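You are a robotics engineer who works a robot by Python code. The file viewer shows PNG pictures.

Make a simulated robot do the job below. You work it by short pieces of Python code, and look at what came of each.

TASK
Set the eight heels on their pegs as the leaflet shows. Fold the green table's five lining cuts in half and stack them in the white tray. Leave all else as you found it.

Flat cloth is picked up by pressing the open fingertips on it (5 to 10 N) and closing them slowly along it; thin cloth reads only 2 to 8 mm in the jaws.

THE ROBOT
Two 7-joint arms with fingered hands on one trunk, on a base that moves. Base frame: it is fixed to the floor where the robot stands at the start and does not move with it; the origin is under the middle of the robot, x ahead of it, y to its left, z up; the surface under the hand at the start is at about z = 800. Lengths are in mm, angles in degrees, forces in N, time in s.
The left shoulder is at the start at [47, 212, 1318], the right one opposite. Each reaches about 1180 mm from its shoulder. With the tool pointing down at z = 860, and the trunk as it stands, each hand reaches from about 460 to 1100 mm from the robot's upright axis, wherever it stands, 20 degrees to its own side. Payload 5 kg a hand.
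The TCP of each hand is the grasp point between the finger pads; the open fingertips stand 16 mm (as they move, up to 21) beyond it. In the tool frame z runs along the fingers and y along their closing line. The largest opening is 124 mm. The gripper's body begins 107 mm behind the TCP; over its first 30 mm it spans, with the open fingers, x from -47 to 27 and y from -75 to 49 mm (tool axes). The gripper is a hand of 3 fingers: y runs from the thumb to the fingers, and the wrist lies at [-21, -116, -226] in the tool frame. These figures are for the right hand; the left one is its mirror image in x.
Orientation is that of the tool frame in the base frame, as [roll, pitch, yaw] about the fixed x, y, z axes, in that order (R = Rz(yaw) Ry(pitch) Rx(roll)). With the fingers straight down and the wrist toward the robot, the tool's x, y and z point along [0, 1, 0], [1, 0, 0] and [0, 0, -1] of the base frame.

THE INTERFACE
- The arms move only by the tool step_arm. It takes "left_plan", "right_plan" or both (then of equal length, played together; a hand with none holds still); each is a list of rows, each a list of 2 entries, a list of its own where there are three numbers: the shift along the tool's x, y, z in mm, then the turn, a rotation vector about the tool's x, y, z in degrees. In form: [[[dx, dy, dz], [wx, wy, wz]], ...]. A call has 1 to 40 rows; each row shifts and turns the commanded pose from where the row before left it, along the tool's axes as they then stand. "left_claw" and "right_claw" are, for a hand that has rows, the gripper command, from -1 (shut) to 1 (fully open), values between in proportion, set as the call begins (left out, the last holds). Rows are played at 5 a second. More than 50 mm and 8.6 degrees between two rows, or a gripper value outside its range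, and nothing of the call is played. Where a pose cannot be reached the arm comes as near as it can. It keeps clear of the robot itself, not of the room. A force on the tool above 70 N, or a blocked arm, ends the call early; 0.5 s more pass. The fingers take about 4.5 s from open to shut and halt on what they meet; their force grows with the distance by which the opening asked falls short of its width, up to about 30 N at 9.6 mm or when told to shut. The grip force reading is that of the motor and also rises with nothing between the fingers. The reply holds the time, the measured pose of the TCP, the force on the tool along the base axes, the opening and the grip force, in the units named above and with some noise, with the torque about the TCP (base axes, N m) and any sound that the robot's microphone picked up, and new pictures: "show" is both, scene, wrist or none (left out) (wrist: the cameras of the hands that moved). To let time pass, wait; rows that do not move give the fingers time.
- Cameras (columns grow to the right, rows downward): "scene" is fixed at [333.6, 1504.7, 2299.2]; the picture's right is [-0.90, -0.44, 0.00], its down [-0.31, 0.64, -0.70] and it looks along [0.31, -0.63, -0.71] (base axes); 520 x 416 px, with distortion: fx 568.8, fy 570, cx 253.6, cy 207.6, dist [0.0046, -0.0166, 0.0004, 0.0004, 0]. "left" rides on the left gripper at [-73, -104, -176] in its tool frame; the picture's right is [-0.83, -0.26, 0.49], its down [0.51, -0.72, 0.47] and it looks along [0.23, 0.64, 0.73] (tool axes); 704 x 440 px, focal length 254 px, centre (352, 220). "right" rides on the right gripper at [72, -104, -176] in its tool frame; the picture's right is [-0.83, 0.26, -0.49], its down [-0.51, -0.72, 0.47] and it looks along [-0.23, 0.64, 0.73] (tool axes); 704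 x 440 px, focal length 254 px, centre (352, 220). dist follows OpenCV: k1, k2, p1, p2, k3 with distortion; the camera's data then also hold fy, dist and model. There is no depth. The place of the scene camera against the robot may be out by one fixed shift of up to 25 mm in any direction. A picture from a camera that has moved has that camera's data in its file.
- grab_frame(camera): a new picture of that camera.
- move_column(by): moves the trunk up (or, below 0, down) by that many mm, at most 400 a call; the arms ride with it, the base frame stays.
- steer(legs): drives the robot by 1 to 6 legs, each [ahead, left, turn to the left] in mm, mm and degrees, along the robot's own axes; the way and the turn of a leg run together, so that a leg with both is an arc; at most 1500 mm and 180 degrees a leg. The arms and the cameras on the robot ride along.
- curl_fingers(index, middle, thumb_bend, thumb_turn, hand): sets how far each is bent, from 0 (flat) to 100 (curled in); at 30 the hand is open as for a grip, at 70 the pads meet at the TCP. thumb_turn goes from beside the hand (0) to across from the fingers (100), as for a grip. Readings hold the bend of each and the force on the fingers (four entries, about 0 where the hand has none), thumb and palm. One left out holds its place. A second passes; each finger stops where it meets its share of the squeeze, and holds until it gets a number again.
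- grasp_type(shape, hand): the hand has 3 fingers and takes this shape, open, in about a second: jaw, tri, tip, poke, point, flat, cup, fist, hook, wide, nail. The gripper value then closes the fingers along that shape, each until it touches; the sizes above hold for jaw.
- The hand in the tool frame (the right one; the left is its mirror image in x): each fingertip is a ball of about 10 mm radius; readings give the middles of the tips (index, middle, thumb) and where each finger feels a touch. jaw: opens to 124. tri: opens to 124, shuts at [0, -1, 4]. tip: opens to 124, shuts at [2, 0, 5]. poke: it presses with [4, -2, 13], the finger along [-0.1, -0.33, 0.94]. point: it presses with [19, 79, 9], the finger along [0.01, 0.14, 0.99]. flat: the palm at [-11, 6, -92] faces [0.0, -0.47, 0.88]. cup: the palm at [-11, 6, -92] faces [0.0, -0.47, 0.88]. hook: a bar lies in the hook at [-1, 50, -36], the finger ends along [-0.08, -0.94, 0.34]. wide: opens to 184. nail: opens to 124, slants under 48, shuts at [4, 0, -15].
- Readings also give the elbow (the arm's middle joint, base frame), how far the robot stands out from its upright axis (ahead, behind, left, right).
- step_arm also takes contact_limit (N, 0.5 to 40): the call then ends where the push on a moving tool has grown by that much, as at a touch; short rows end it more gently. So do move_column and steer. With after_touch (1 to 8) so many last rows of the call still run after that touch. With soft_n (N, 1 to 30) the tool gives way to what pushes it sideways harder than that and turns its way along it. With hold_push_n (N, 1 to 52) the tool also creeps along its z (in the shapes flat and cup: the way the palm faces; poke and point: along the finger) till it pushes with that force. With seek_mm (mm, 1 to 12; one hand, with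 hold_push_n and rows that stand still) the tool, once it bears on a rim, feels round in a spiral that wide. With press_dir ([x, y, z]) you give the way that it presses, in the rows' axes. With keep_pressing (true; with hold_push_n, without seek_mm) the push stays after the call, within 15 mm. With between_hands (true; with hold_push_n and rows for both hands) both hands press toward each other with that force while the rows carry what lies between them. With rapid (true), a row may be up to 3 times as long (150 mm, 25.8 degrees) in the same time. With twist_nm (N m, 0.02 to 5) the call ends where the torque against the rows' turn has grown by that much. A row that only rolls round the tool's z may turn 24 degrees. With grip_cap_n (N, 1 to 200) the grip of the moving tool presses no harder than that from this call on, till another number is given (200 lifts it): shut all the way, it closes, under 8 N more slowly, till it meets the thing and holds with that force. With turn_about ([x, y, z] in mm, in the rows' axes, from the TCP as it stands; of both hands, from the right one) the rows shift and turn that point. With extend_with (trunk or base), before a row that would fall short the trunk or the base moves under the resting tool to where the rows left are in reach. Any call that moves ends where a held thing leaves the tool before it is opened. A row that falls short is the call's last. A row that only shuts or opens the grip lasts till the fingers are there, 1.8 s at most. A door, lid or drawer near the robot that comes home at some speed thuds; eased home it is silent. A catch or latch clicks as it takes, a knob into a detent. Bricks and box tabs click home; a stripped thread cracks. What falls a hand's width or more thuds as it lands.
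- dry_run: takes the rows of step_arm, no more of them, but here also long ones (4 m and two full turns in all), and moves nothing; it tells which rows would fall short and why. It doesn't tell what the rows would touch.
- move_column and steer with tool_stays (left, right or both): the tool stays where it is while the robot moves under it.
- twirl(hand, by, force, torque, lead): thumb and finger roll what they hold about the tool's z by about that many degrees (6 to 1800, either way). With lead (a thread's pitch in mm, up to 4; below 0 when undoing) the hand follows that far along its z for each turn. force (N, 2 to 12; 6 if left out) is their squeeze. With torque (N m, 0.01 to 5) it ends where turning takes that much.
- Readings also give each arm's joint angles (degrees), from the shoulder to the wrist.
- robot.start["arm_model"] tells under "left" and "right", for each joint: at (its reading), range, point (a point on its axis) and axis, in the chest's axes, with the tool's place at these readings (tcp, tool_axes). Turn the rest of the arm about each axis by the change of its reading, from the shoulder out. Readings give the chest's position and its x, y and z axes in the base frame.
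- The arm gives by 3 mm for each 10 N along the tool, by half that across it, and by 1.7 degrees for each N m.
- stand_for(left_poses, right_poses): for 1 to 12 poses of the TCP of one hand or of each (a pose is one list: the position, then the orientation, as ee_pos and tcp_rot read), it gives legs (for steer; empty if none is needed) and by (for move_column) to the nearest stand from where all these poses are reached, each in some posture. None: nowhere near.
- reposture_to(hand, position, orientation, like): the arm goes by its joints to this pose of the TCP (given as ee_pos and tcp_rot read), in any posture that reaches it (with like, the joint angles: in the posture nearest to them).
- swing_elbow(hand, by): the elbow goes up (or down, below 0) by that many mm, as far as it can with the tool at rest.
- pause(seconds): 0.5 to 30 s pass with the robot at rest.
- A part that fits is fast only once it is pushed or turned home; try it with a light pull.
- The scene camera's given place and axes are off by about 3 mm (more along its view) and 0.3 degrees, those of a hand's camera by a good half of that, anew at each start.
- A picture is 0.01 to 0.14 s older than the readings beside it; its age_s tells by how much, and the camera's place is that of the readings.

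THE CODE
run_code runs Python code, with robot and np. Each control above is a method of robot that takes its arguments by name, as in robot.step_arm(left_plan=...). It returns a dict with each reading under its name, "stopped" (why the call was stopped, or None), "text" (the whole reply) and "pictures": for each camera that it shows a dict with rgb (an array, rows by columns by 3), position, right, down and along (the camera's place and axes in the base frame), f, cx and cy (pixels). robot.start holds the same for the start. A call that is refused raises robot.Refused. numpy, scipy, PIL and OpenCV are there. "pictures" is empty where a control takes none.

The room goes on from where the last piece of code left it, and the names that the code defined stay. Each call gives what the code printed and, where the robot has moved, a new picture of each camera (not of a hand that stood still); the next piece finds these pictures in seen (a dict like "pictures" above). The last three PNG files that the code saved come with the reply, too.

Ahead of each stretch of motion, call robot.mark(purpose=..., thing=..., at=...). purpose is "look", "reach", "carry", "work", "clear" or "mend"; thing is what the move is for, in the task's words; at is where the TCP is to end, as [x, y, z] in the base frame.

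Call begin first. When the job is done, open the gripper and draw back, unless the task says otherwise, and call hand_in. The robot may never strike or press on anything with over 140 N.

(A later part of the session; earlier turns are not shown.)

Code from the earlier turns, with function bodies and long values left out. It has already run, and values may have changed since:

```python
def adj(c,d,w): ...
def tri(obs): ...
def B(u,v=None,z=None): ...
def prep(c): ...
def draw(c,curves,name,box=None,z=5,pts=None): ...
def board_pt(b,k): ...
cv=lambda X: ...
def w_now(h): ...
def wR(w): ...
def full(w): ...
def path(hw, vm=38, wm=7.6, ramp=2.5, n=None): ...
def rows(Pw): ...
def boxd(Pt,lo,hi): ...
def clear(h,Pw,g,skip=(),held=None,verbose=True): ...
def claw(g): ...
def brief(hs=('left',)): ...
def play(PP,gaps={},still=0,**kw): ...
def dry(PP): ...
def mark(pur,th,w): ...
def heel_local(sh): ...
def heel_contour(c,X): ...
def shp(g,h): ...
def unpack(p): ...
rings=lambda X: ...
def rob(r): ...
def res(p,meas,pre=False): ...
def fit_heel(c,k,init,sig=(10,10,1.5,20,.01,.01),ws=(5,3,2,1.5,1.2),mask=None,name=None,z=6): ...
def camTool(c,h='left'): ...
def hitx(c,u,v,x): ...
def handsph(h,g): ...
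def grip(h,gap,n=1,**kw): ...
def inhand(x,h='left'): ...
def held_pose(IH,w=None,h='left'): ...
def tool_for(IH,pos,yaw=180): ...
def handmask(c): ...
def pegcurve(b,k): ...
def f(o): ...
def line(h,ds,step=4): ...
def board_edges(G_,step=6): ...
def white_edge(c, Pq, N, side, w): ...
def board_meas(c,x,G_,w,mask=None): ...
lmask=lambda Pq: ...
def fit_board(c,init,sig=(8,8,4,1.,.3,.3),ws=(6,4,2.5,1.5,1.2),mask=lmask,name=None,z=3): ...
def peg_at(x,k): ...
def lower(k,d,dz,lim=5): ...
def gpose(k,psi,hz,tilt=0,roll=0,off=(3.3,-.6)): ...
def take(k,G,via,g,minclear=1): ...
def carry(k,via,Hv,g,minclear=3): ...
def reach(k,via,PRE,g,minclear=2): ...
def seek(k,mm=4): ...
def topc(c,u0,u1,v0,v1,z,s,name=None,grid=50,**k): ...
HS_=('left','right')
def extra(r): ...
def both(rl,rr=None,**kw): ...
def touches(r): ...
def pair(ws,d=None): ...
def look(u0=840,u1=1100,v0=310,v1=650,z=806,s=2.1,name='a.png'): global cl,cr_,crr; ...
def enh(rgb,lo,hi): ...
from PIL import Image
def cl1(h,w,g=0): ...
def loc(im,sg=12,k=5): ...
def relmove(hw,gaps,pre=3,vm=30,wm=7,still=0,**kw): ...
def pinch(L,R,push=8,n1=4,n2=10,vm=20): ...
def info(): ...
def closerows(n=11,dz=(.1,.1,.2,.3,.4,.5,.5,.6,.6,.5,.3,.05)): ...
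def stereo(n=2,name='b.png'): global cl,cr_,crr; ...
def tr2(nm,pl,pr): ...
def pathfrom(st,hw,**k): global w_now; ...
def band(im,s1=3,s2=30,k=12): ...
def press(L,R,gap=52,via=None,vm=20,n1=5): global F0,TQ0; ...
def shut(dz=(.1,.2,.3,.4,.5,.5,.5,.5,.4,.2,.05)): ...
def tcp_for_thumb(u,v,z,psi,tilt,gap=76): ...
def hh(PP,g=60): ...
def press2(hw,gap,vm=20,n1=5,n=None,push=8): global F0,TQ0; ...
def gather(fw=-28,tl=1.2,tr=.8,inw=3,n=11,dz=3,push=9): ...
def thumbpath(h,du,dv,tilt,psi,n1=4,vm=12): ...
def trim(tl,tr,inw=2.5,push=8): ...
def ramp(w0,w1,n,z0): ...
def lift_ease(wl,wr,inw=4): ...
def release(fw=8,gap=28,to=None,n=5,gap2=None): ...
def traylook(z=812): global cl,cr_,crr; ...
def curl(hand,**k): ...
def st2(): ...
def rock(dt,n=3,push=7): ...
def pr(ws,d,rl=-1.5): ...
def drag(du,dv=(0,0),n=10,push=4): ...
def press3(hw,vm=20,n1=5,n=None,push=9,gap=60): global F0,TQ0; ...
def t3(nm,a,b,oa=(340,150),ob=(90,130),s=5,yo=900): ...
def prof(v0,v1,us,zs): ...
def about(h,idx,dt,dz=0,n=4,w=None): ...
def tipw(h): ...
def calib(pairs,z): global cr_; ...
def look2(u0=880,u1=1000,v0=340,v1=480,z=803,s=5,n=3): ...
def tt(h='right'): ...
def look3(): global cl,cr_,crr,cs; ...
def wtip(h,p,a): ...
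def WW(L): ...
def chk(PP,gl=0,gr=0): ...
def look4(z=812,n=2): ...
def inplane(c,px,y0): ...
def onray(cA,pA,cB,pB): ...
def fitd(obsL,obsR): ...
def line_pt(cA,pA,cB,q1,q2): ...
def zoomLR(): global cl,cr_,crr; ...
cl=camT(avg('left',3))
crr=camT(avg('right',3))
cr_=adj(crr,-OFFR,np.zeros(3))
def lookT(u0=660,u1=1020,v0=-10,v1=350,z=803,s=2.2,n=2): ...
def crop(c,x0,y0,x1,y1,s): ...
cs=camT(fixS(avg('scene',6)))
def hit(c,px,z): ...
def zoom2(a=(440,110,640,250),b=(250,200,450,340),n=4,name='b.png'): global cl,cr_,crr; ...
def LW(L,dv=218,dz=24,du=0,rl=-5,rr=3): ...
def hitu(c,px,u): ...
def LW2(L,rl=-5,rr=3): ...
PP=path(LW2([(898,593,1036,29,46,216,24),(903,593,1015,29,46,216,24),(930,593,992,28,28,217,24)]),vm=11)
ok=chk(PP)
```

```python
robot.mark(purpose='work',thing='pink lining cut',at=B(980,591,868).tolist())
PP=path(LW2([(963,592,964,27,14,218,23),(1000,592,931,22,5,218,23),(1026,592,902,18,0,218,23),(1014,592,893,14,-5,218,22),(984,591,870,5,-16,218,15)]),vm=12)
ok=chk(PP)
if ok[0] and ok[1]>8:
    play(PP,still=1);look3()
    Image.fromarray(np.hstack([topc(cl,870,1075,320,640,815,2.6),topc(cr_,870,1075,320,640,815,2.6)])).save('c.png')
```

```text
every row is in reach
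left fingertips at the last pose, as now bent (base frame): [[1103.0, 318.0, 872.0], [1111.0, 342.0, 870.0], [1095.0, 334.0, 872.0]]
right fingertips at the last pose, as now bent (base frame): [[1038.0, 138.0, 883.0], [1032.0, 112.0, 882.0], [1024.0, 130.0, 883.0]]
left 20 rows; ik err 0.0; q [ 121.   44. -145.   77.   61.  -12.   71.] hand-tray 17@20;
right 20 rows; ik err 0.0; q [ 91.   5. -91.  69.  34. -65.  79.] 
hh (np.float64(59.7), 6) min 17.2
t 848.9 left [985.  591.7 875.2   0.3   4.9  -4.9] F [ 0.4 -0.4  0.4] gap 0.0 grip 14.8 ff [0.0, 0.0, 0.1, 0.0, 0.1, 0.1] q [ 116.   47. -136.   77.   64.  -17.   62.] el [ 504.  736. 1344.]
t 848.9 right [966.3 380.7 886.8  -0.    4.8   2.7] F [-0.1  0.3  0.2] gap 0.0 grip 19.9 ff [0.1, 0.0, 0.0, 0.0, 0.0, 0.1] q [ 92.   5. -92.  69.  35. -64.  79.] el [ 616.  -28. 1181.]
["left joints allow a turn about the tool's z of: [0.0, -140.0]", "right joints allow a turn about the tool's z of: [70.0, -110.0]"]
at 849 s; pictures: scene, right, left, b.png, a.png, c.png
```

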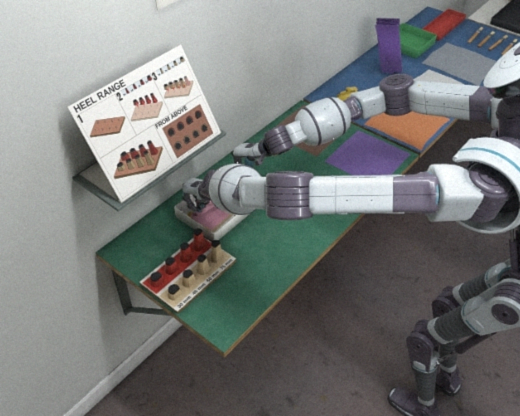

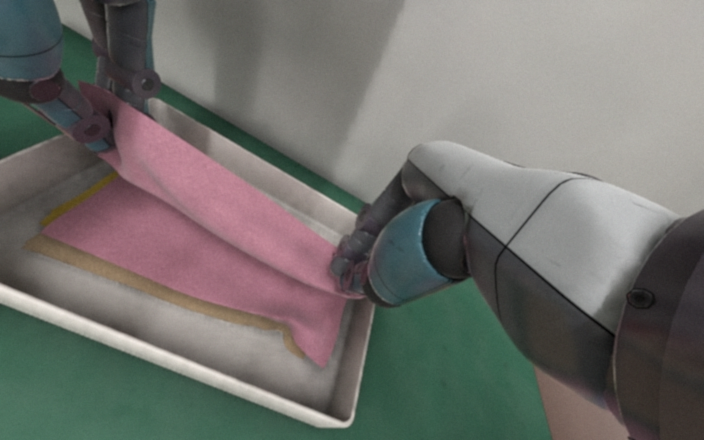

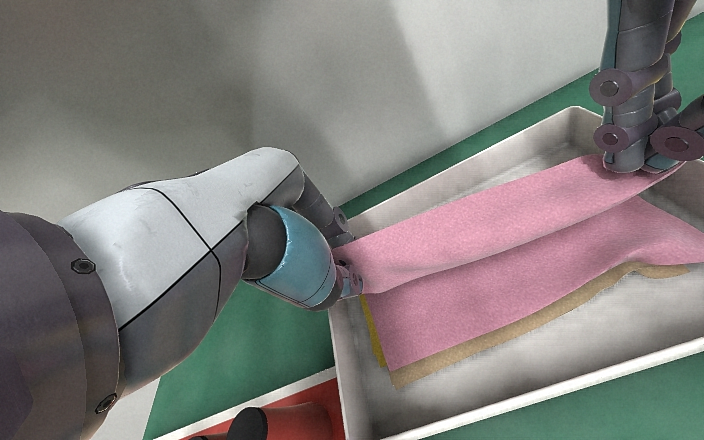

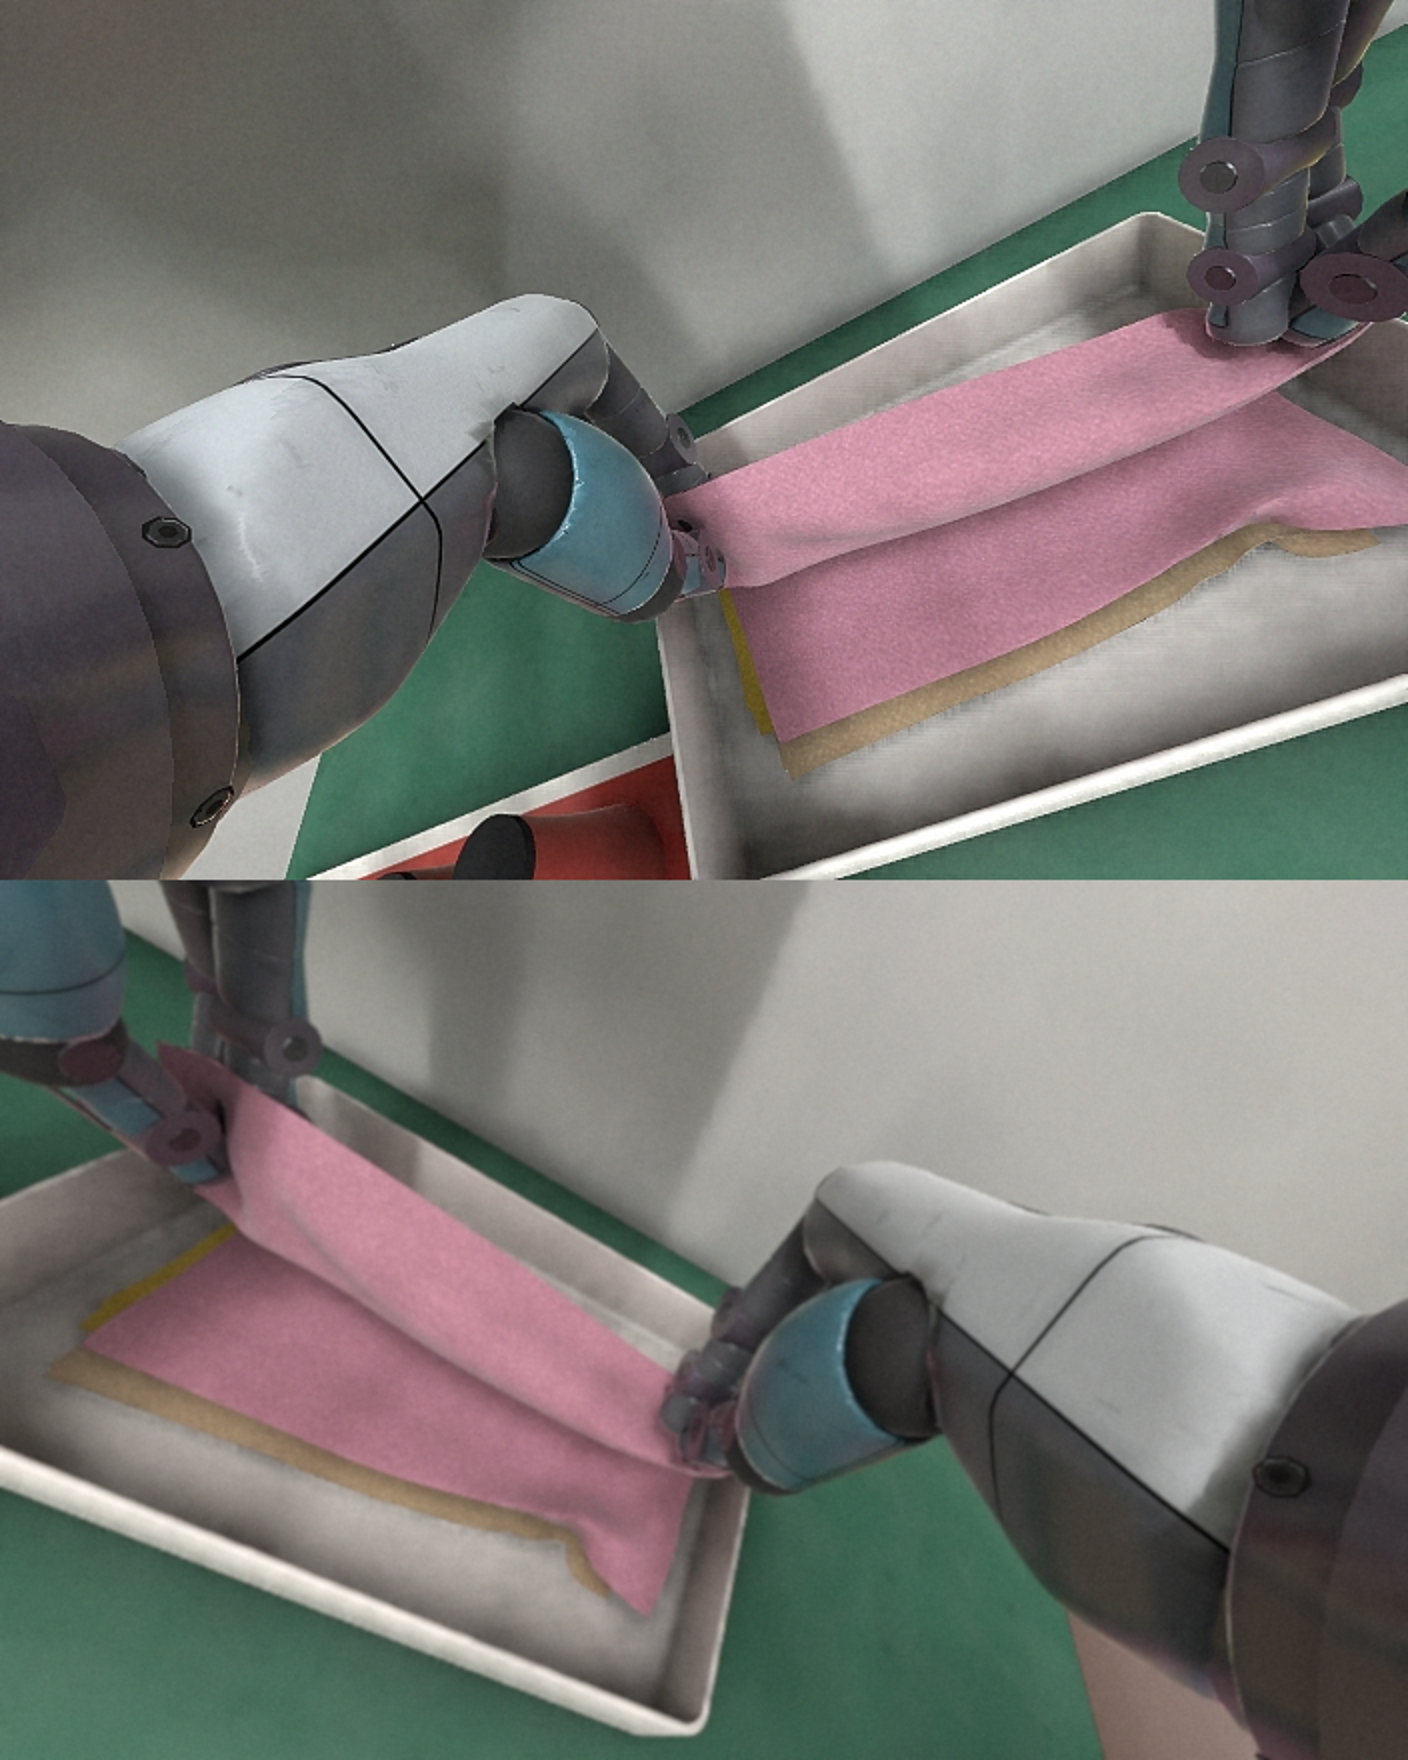

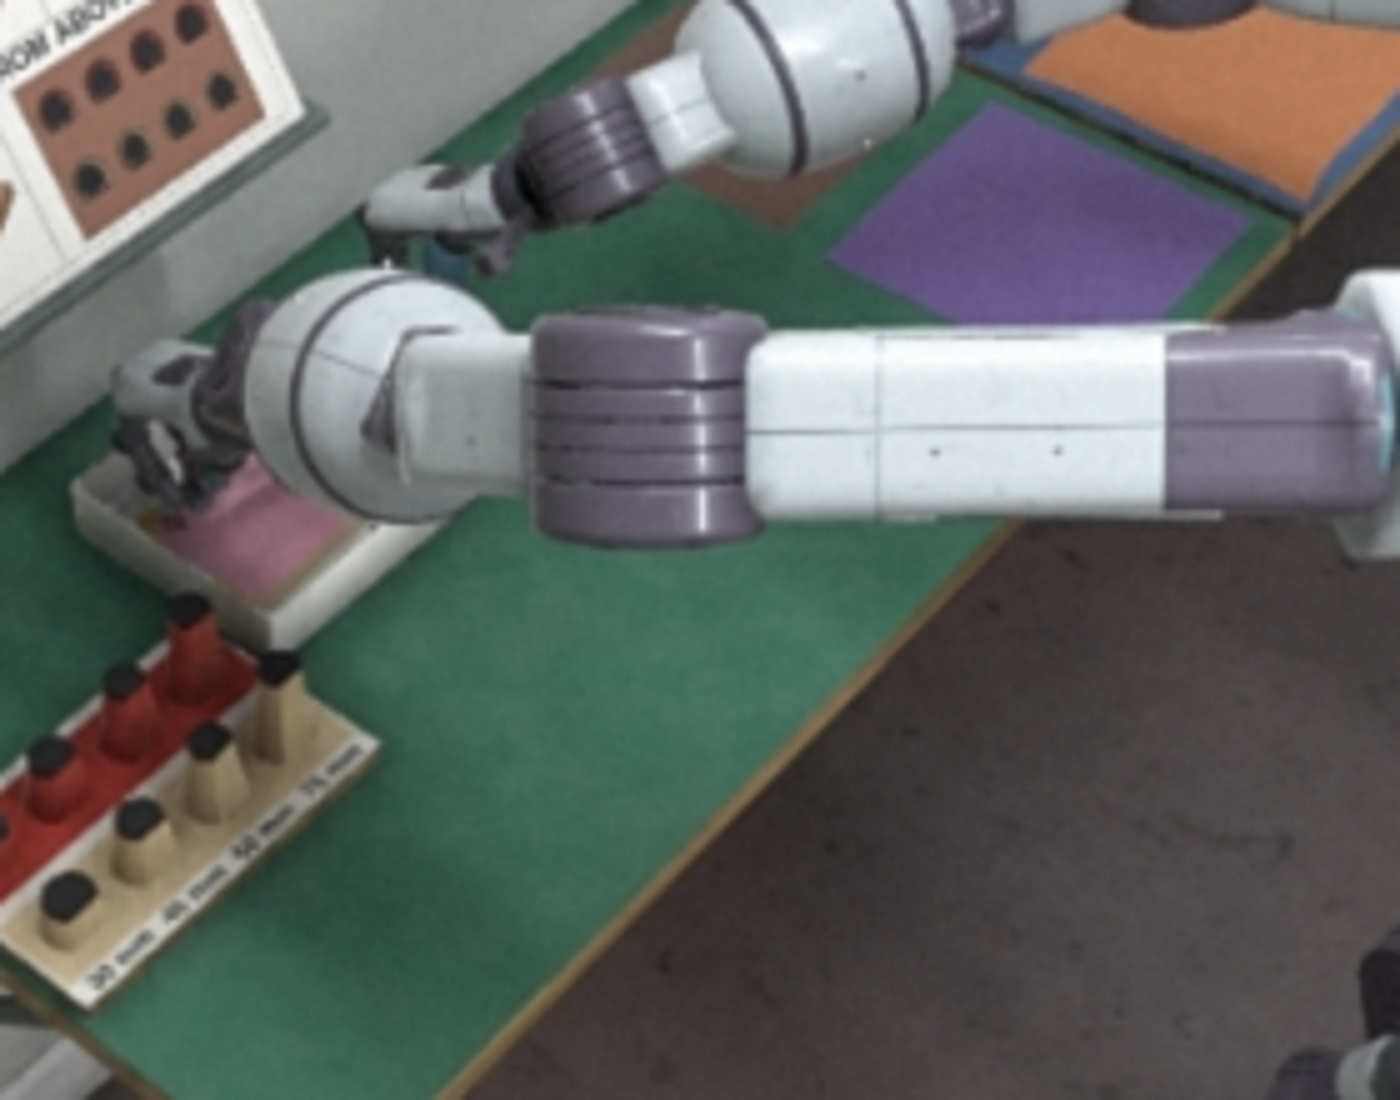

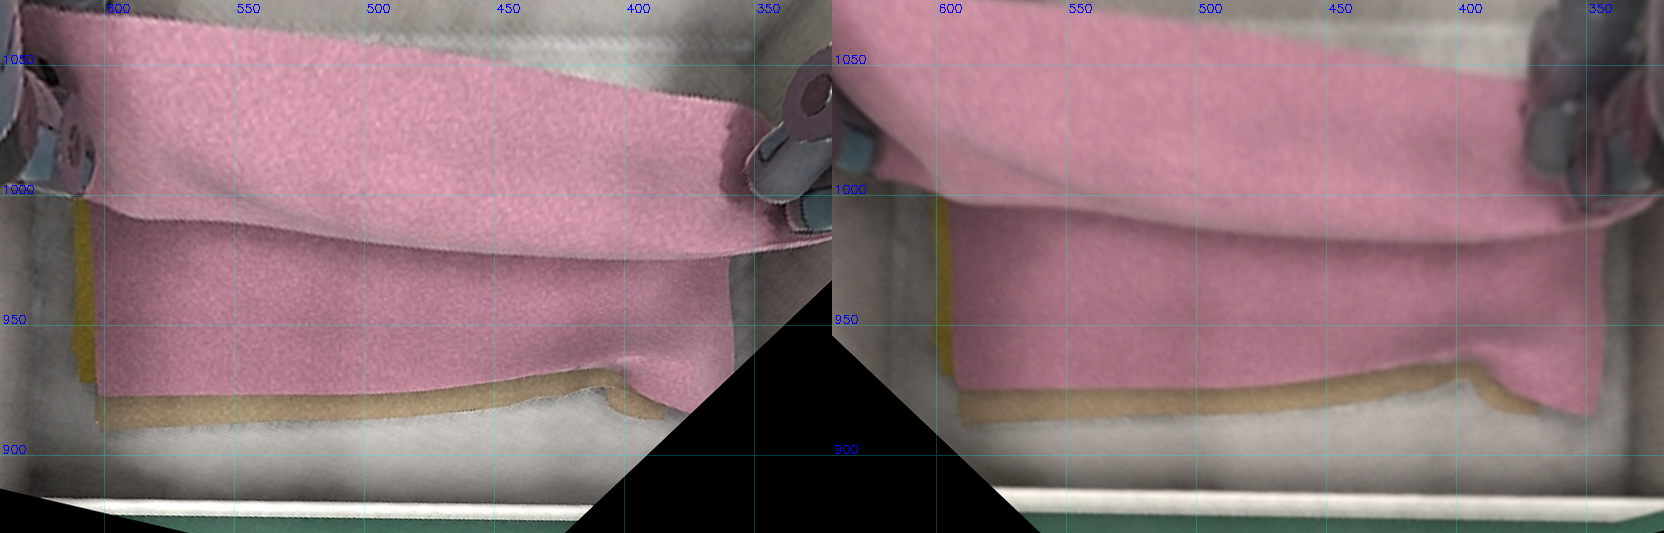

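```python
robot.mark(purpose='work',thing='pink lining cut',at=B(964,591,850).tolist())
PP=path(LW2([(972,591,856,3,-16,218,9),(964,591,845,3,-15,219,4)]),vm=9)
ok=chk(PP,30,30)
if ok[0] and ok[1]>4:
    play(PP,still=1)
    robot.mark(purpose='clear',thing='pink lining cut',at=B(964,591,850).tolist())
    curl('left',thumb_bend=40,index=68,middle=68);curl('right',thumb_bend=46,index=66,middle=66)
    print(tipw('left'),tipw('right'));brief(HS_)
    look4(815)
```

```text
every row is in reach
left fingertips at the last pose, as now bent (base frame): [[1084.0, 322.0, 847.0], [1092.0, 347.0, 845.0], [1076.0, 339.0, 847.0]]
right fingertips at the last pose, as now bent (base frame): [[1018.0, 144.0, 847.0], [1015.0, 117.0, 846.0], [1009.0, 133.0, 848.0]]
left 8 rows; ik err 0.0; q [ 115.   48. -136.   78.   64.  -16.   62.] hand-tray 8@8; hand-table 33@8;
right 8 rows; ik err 0.0; q [ 89.   5. -93.  69.  34. -64.  80.] hand-tray 21@8; hand-table 33@8;
hh (np.float64(66.4), 0) min 8.3
t 851.5 left [965.6 592.1 850.4  -0.2   2.9  -4.8] F [ 0.1 -0.2  0. ] gap 0.0 grip 15.8 ff [0.0, 0.1, 0.1, 0.1, 0.1, 0.1] q [ 109.   51. -124.   78.   65.  -22.   54.] el [ 485.  754. 1304.]
t 851.5 right [947.8 382.1 850.3  -0.1   3.1   3. ] F [-0.2 -0.  -0.2] gap 0.0 grip 20.0 ff [0.1, 0.1, 0.0, 0.0, 0.0, 0.1] q [ 89.   5. -93.  69.  34. -64.  80.] el [ 611.  -30. 1161.]
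["left joints allow a turn about the tool's z of: [0.0, -150.0]", "right joints allow a turn about the tool's z of: [70.0, -50.0]"]
[[982.3, 581.9, 844.3], [978.2, 607.6, 844.7], [910.1, 599.4, 844.1]] [[967.3, 381.1, 850.7], [967.9, 355.8, 849.5], [904.4, 365.8, 847.0]]
t 854.3 left [965.5 592.  850.5  -0.1   2.8  -4.8] F [ 0.3 -0.2  0.2] gap 60.3 grip 0.0 ff [0.1, 0.1, 0.0, 0.0, 0.0, 0.0] q [ 109.   51. -124.   78.   65.  -22.   54.] el [ 485.  754. 1304.]
t 854.3 right [947.8 382.  850.5  -0.1   3.1   3. ] F [-0.3  0.2 -0.1] gap 49.9 grip 0.0 ff [0.0, 0.0, 0.1, 0.0, 0.0, 0.1] q [ 89.   5. -93.  69.  34. -64.  80.] el [ 611.  -30. 1161.]
at 854 s; pictures: scene, right, left, b.png, a.png
```

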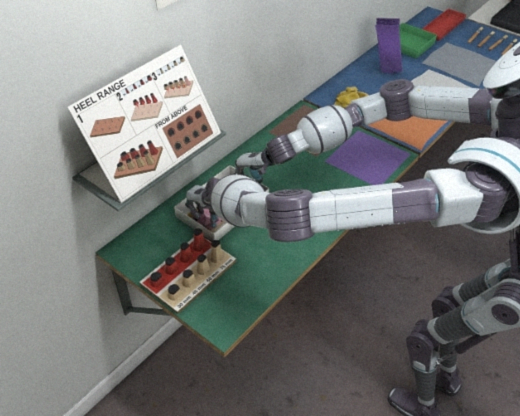

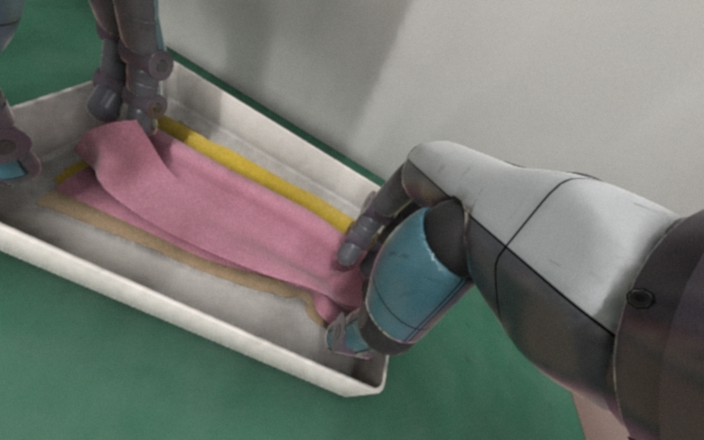

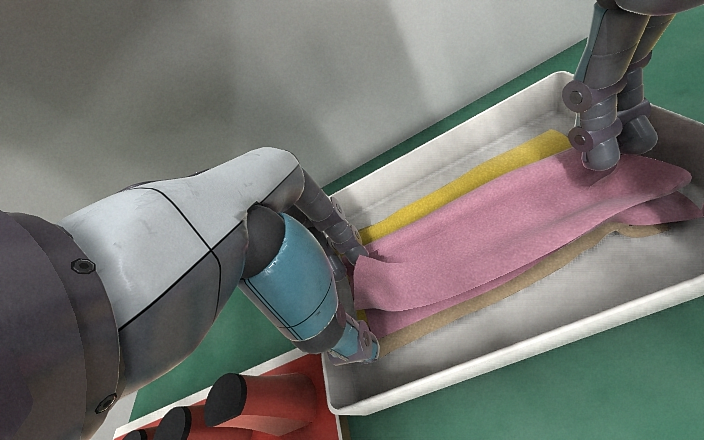

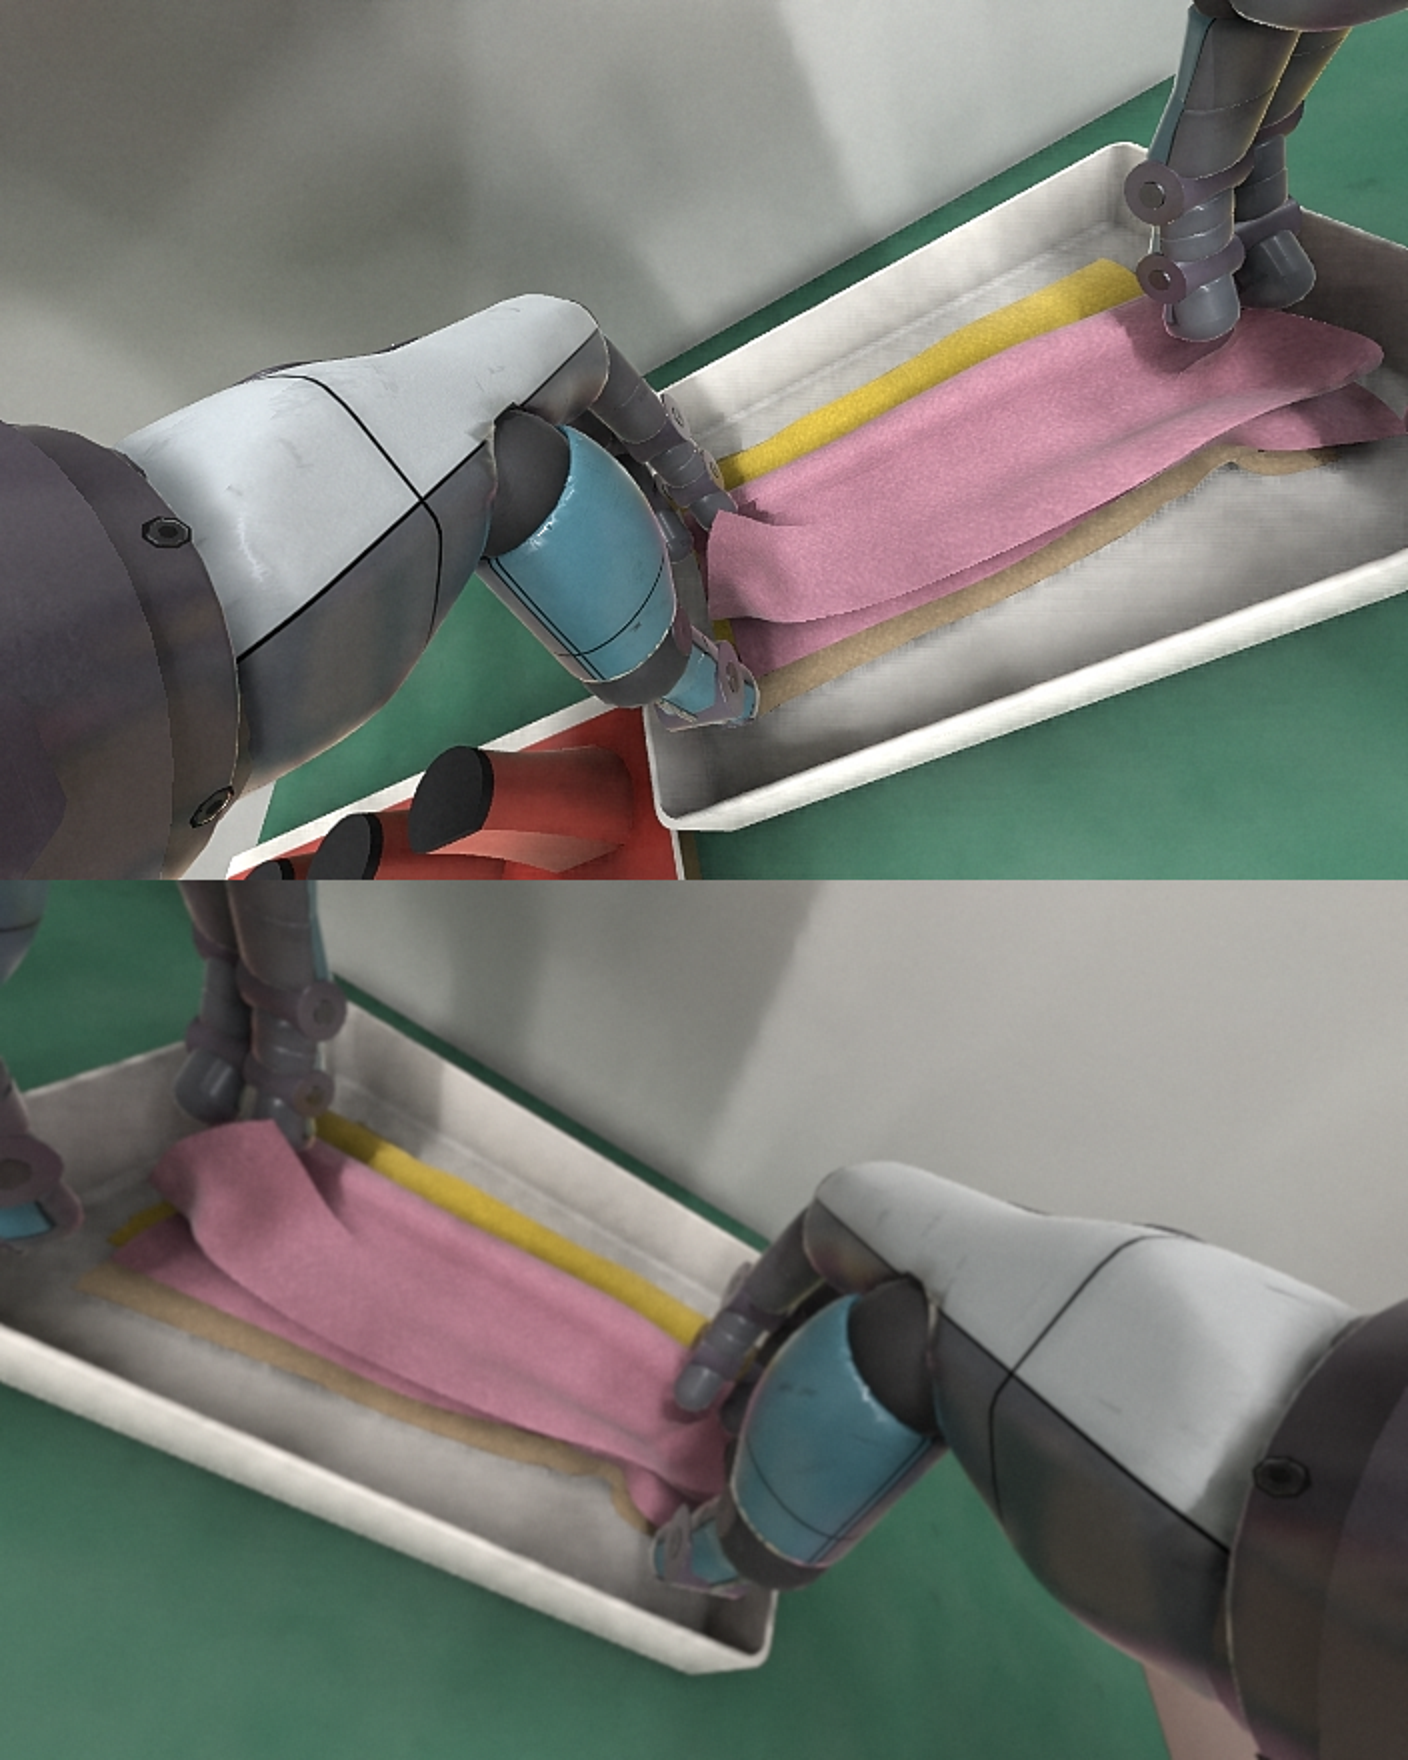

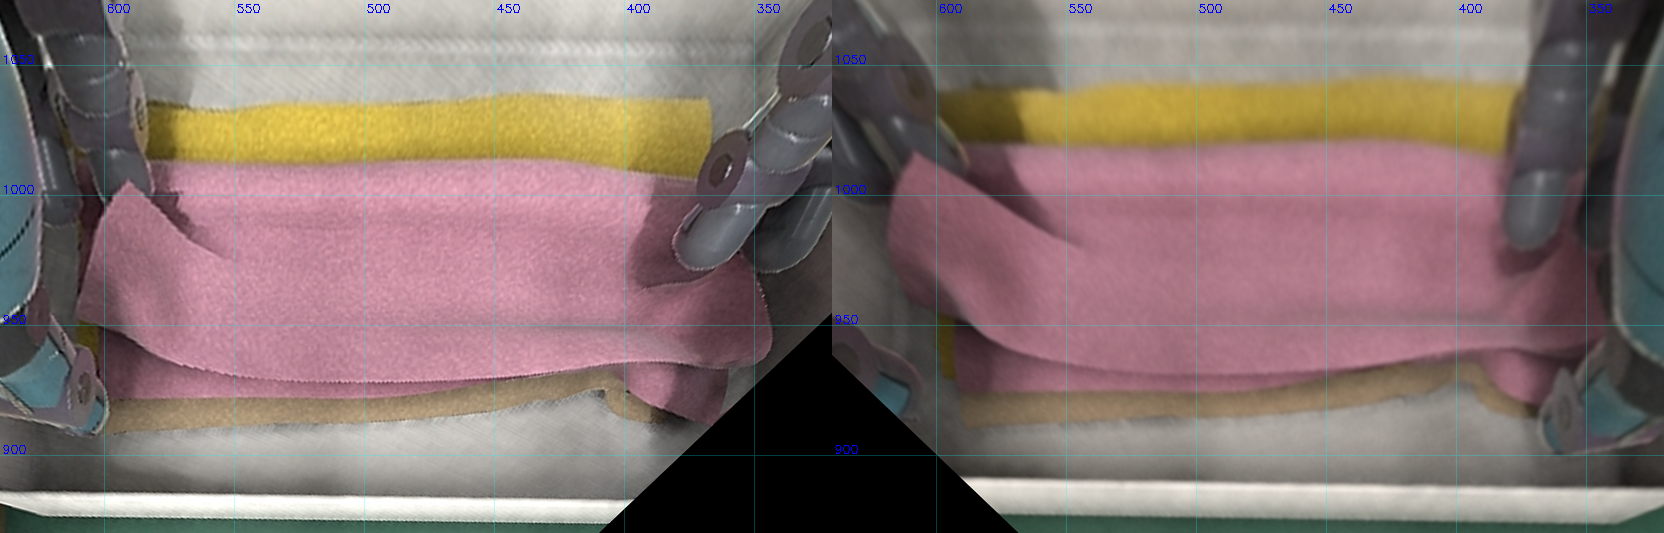

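```python
zoom2((320,170,520,350),(20,70,220,250),n=8,name='b.png')
Image.fromarray(np.vstack([crop(cl,500,90,704,250,6),crop(crr,200,150,404,340,6)])).save('c.png')
Image.fromarray(np.vstack([topc(cl,890,1075,320,640,815,4.2),topc(cr_,890,1075,320,640,815,4.2)])).save('a.png')
print(cl['position'],cr_['position'])
```

```text
[ 853.11245898  534.76093943 1027.8       ] [ 837.06825113  435.73769316 1026.6       ]
at 854 s; pictures: a.png
```

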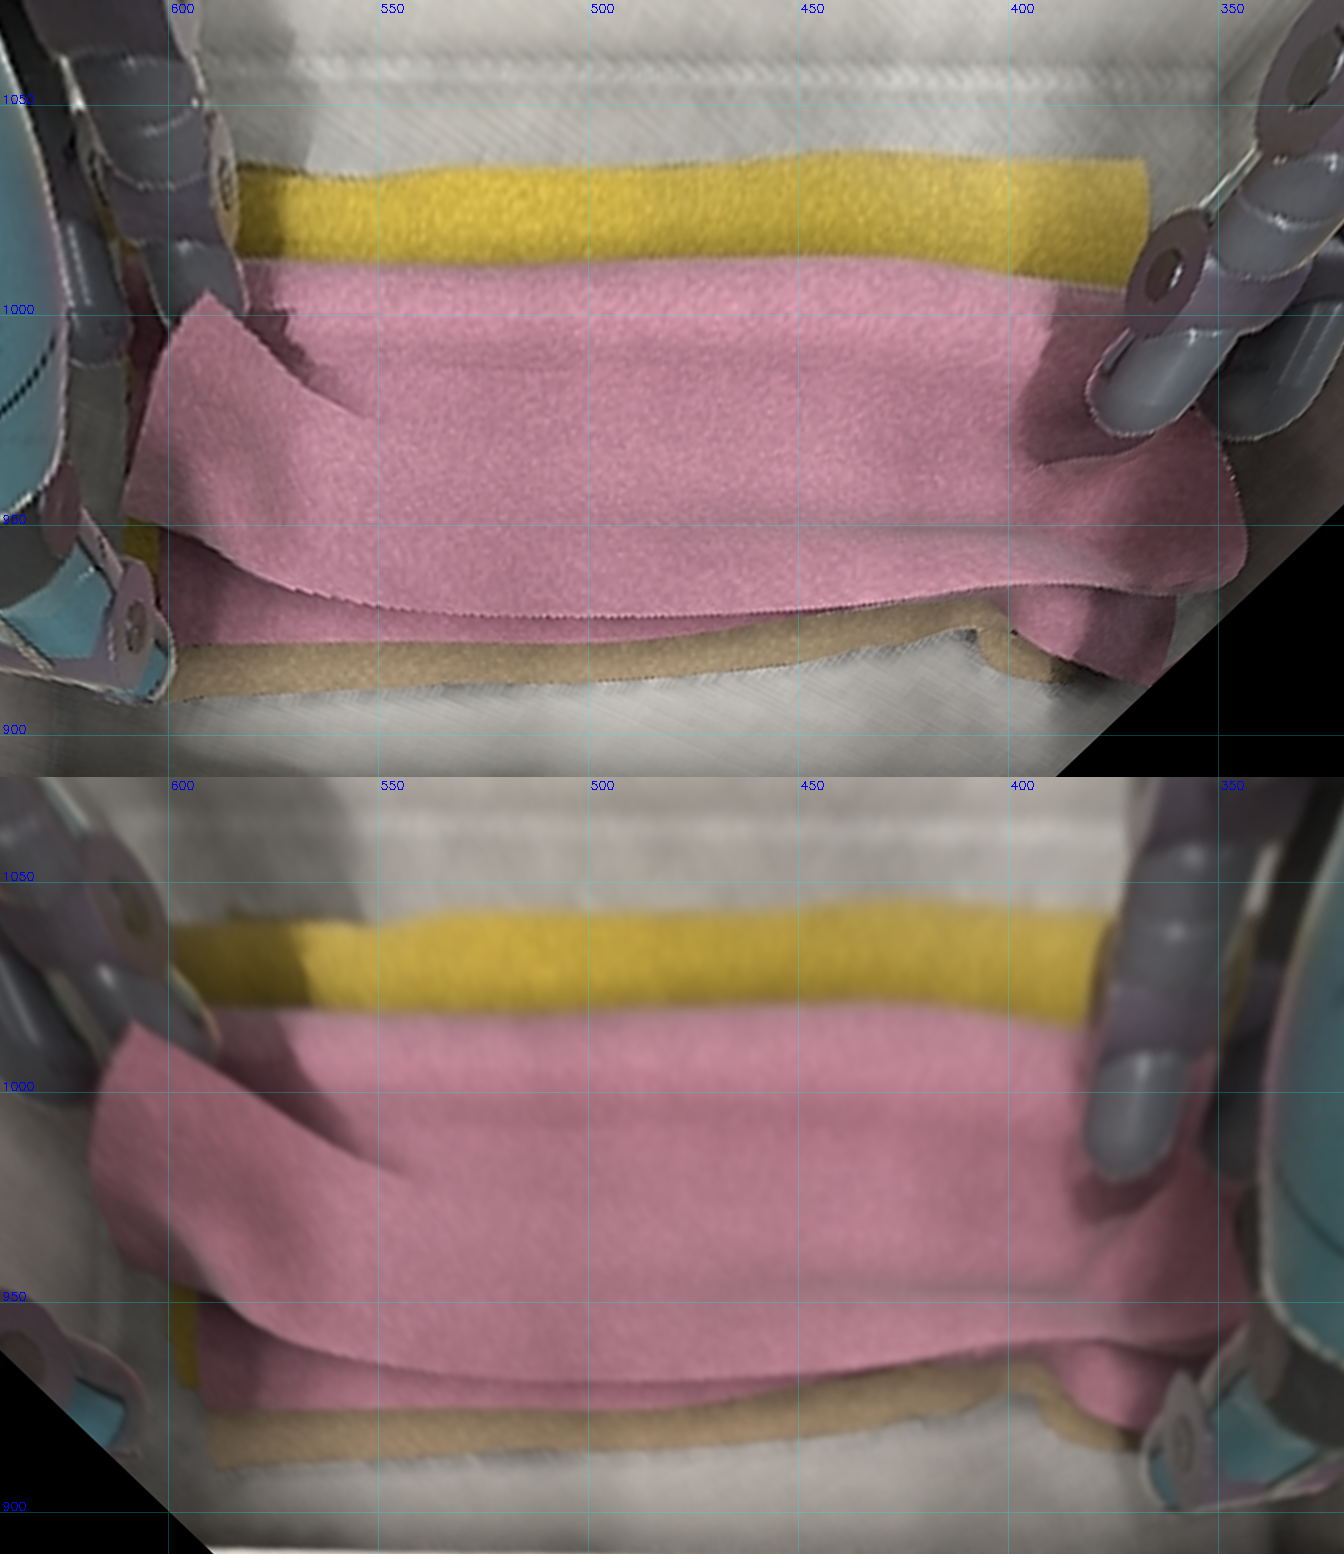

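```python
import os
print(os.getcwd(),[(f,os.path.getsize(f)) for f in os.listdir('.') if f.endswith('png')][:20])
Image.fromarray(np.vstack([crop(cl,320,170,520,350,5),crop(crr,20,70,220,250,5)])).save('b.png')
Image.fromarray(np.vstack([crop(cl,500,90,704,250,5),crop(crr,200,150,404,340,5)])).save('c.png')
```

```text
/workdir/runs/start0 [('a.png', 1481626), ('c.png', 1087007), ('b.png', 1164607)]
at 854 s; pictures: b.png, c.png
```

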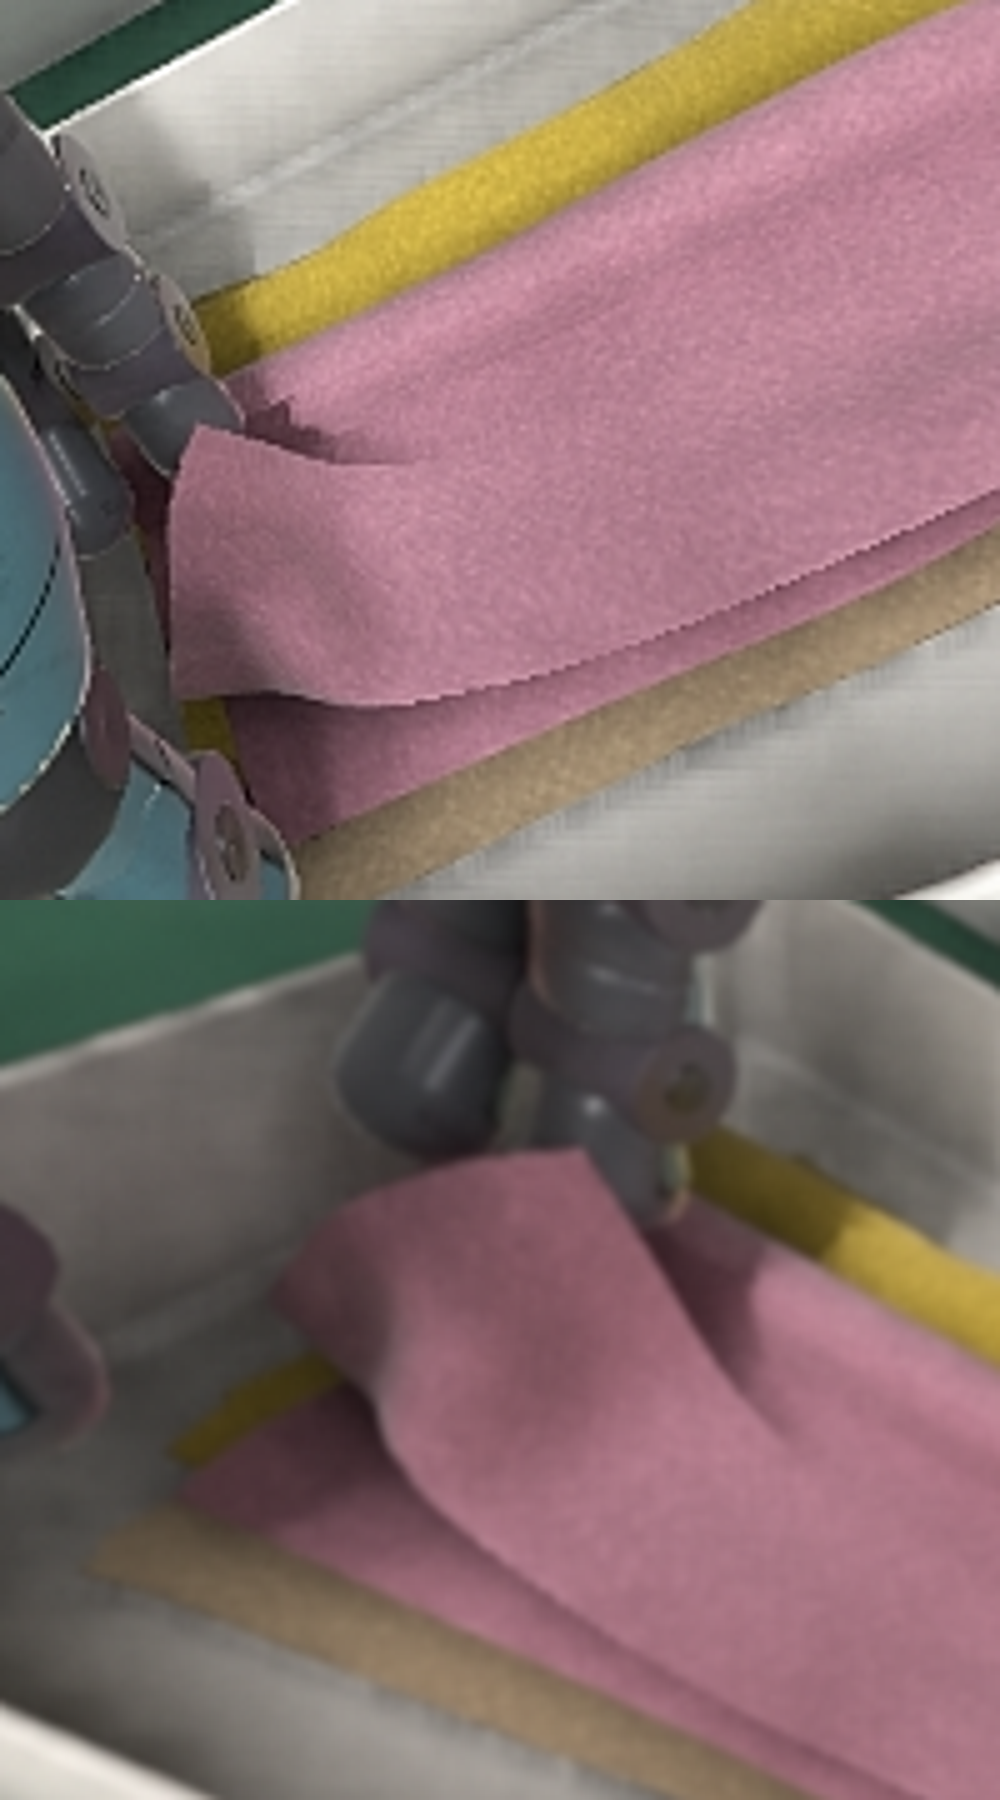

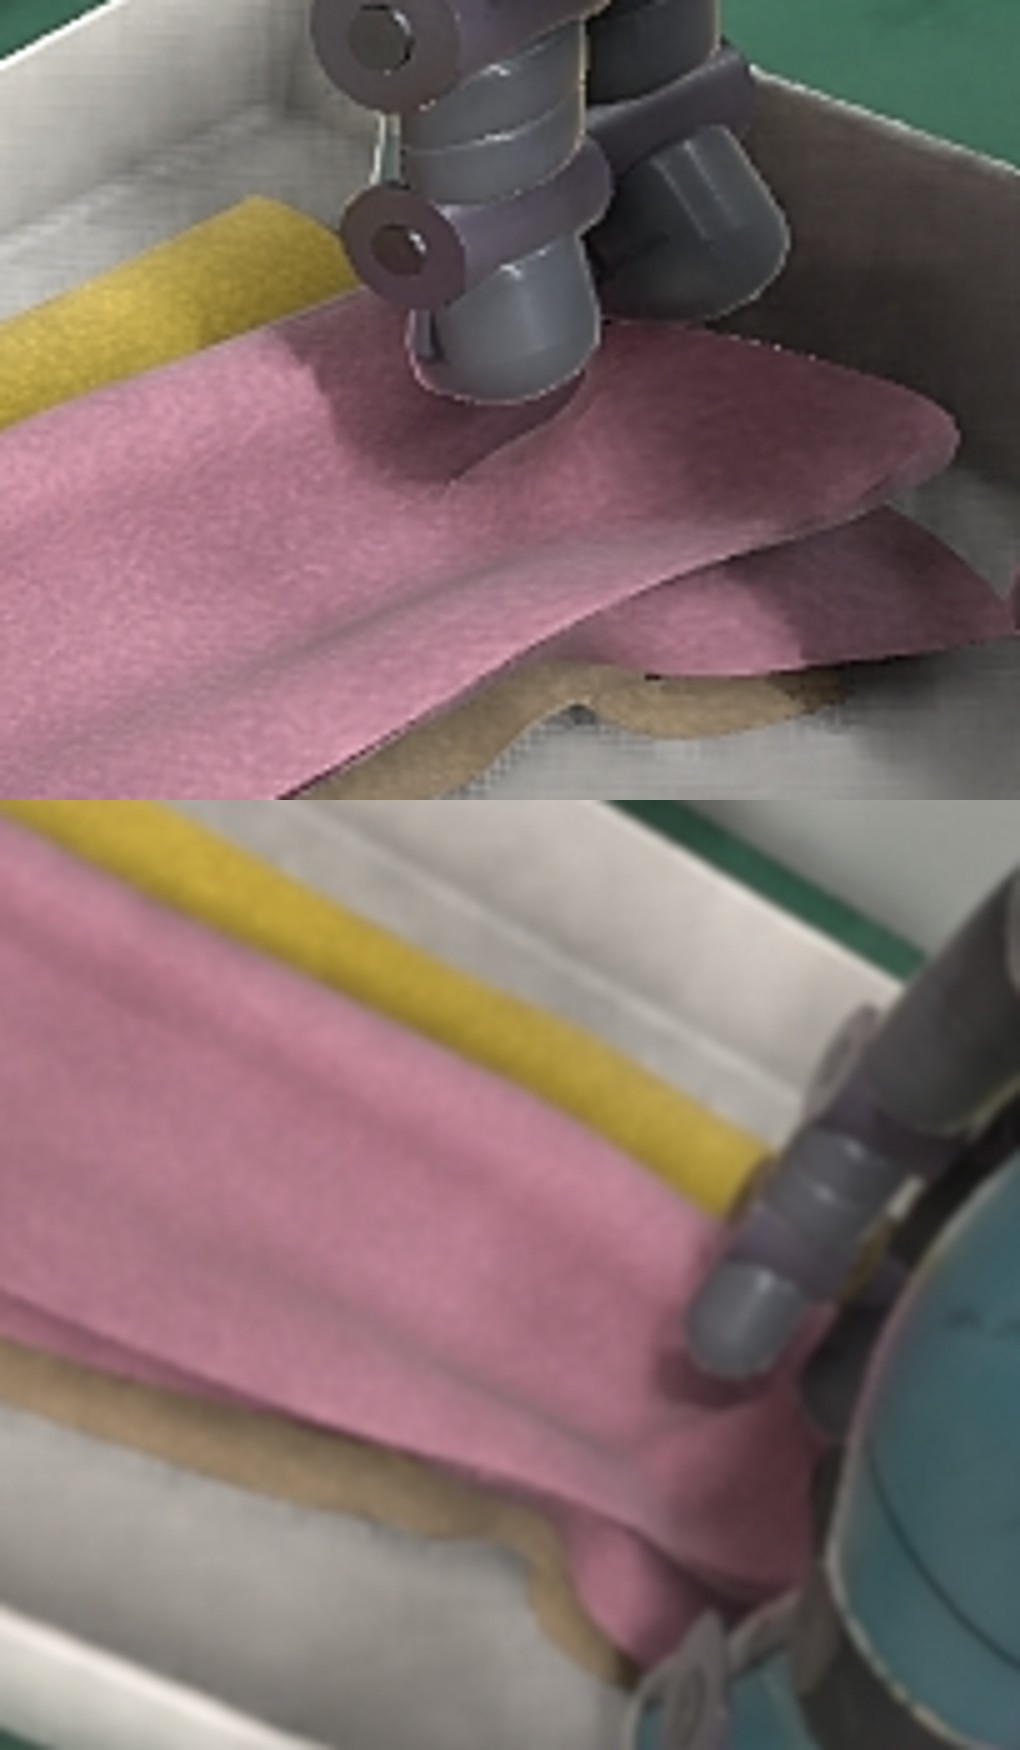

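```python
def P1(x,y,o,s=5): return (o[0]+x/s,o[1]+y/s)
# calibrate right cam on tan / pink bottom-left corners and tray corner
pa=hit(cl,P1(300,840,(320,170)),816);pb=hit(cr_,P1(180,1497-900,(20,70)),816);print(pa,pb)
pa2=hit(cl,P1(580,705,(500,90)),818);pb2=hit(cr_,P1(490,1535-800,(200,150)),818);print(pa2,pb2)
off=pa-pb;c2=adj(cr_,off,np.zeros(3))
for k,(a,b) in {'cornerL':(P1(200,425,(320,170)),P1(583,1150-900,(20,70))),'bellyL':(P1(172,697,(320,170)),P1(270,1295-900,(20,70))),'hemendL':(P1(420,462,(320,170)),P1(785,1440-900,(20,70))),'hemendR':(P1(440,490,(500,90)),P1(650,1440-800,(200,150))),'bellyR':(P1(958,440,(500,90)),P1(810,1580-800,(200,150)))}.items():
    p,e=tri([(cl,a),(c2,b)]);print(k,p.round(1),e)
for z in (825,835,845): print(z,'hemR at index',hit(cl,P1(585,375,(500,90)),z).round(1),'edge at middle',hit(cl,P1(610,322,(500,90)),z).round(1),hit(cl,P1(760,335,(500,90)),z).round(1))
print(tipw('left'),tipw('right'),off)
```

```text
[921.03382894 595.47089351 816.        ] [924.1662369  589.23282612 816.        ]
[923.53215526 409.67412885 818.        ] [927.31184251 401.83799288 818.        ]
cornerL [975.8 578.9 857.4] [1.48, 1.73]
bellyL [948.7 606.8 826.6] [1.17, 1.55]
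hemendL [979.3 552.2 809. ] [1.23, 1.37]
hemendR [973.6 378.8 789.3] [3.19, 2.6]
bellyR [936.2 352.8 824.1] [4.39, 3.28]
825 hemR at index [965.  373.8 825. ] edge at middle [971.4 364.5 825. ] [958.7 355.2 825. ]
835 hemR at index [959.5 381.8 835. ] edge at middle [965.5 372.9 835. ] [953.5 364.  835. ]
845 hemR at index [954.  389.7 845. ] edge at middle [959.7 381.3 845. ] [948.3 372.9 845. ]
[[982.3, 581.9, 844.3], [978.2, 607.6, 844.7], [910.1, 599.4, 844.1]] [[967.3, 381.1, 850.7], [967.9, 355.8, 849.5], [904.4, 365.8, 847.0]] [-3.13240796  6.23806739  0.        ]
at 854 s; pictures: none, as the robot has not moved
```

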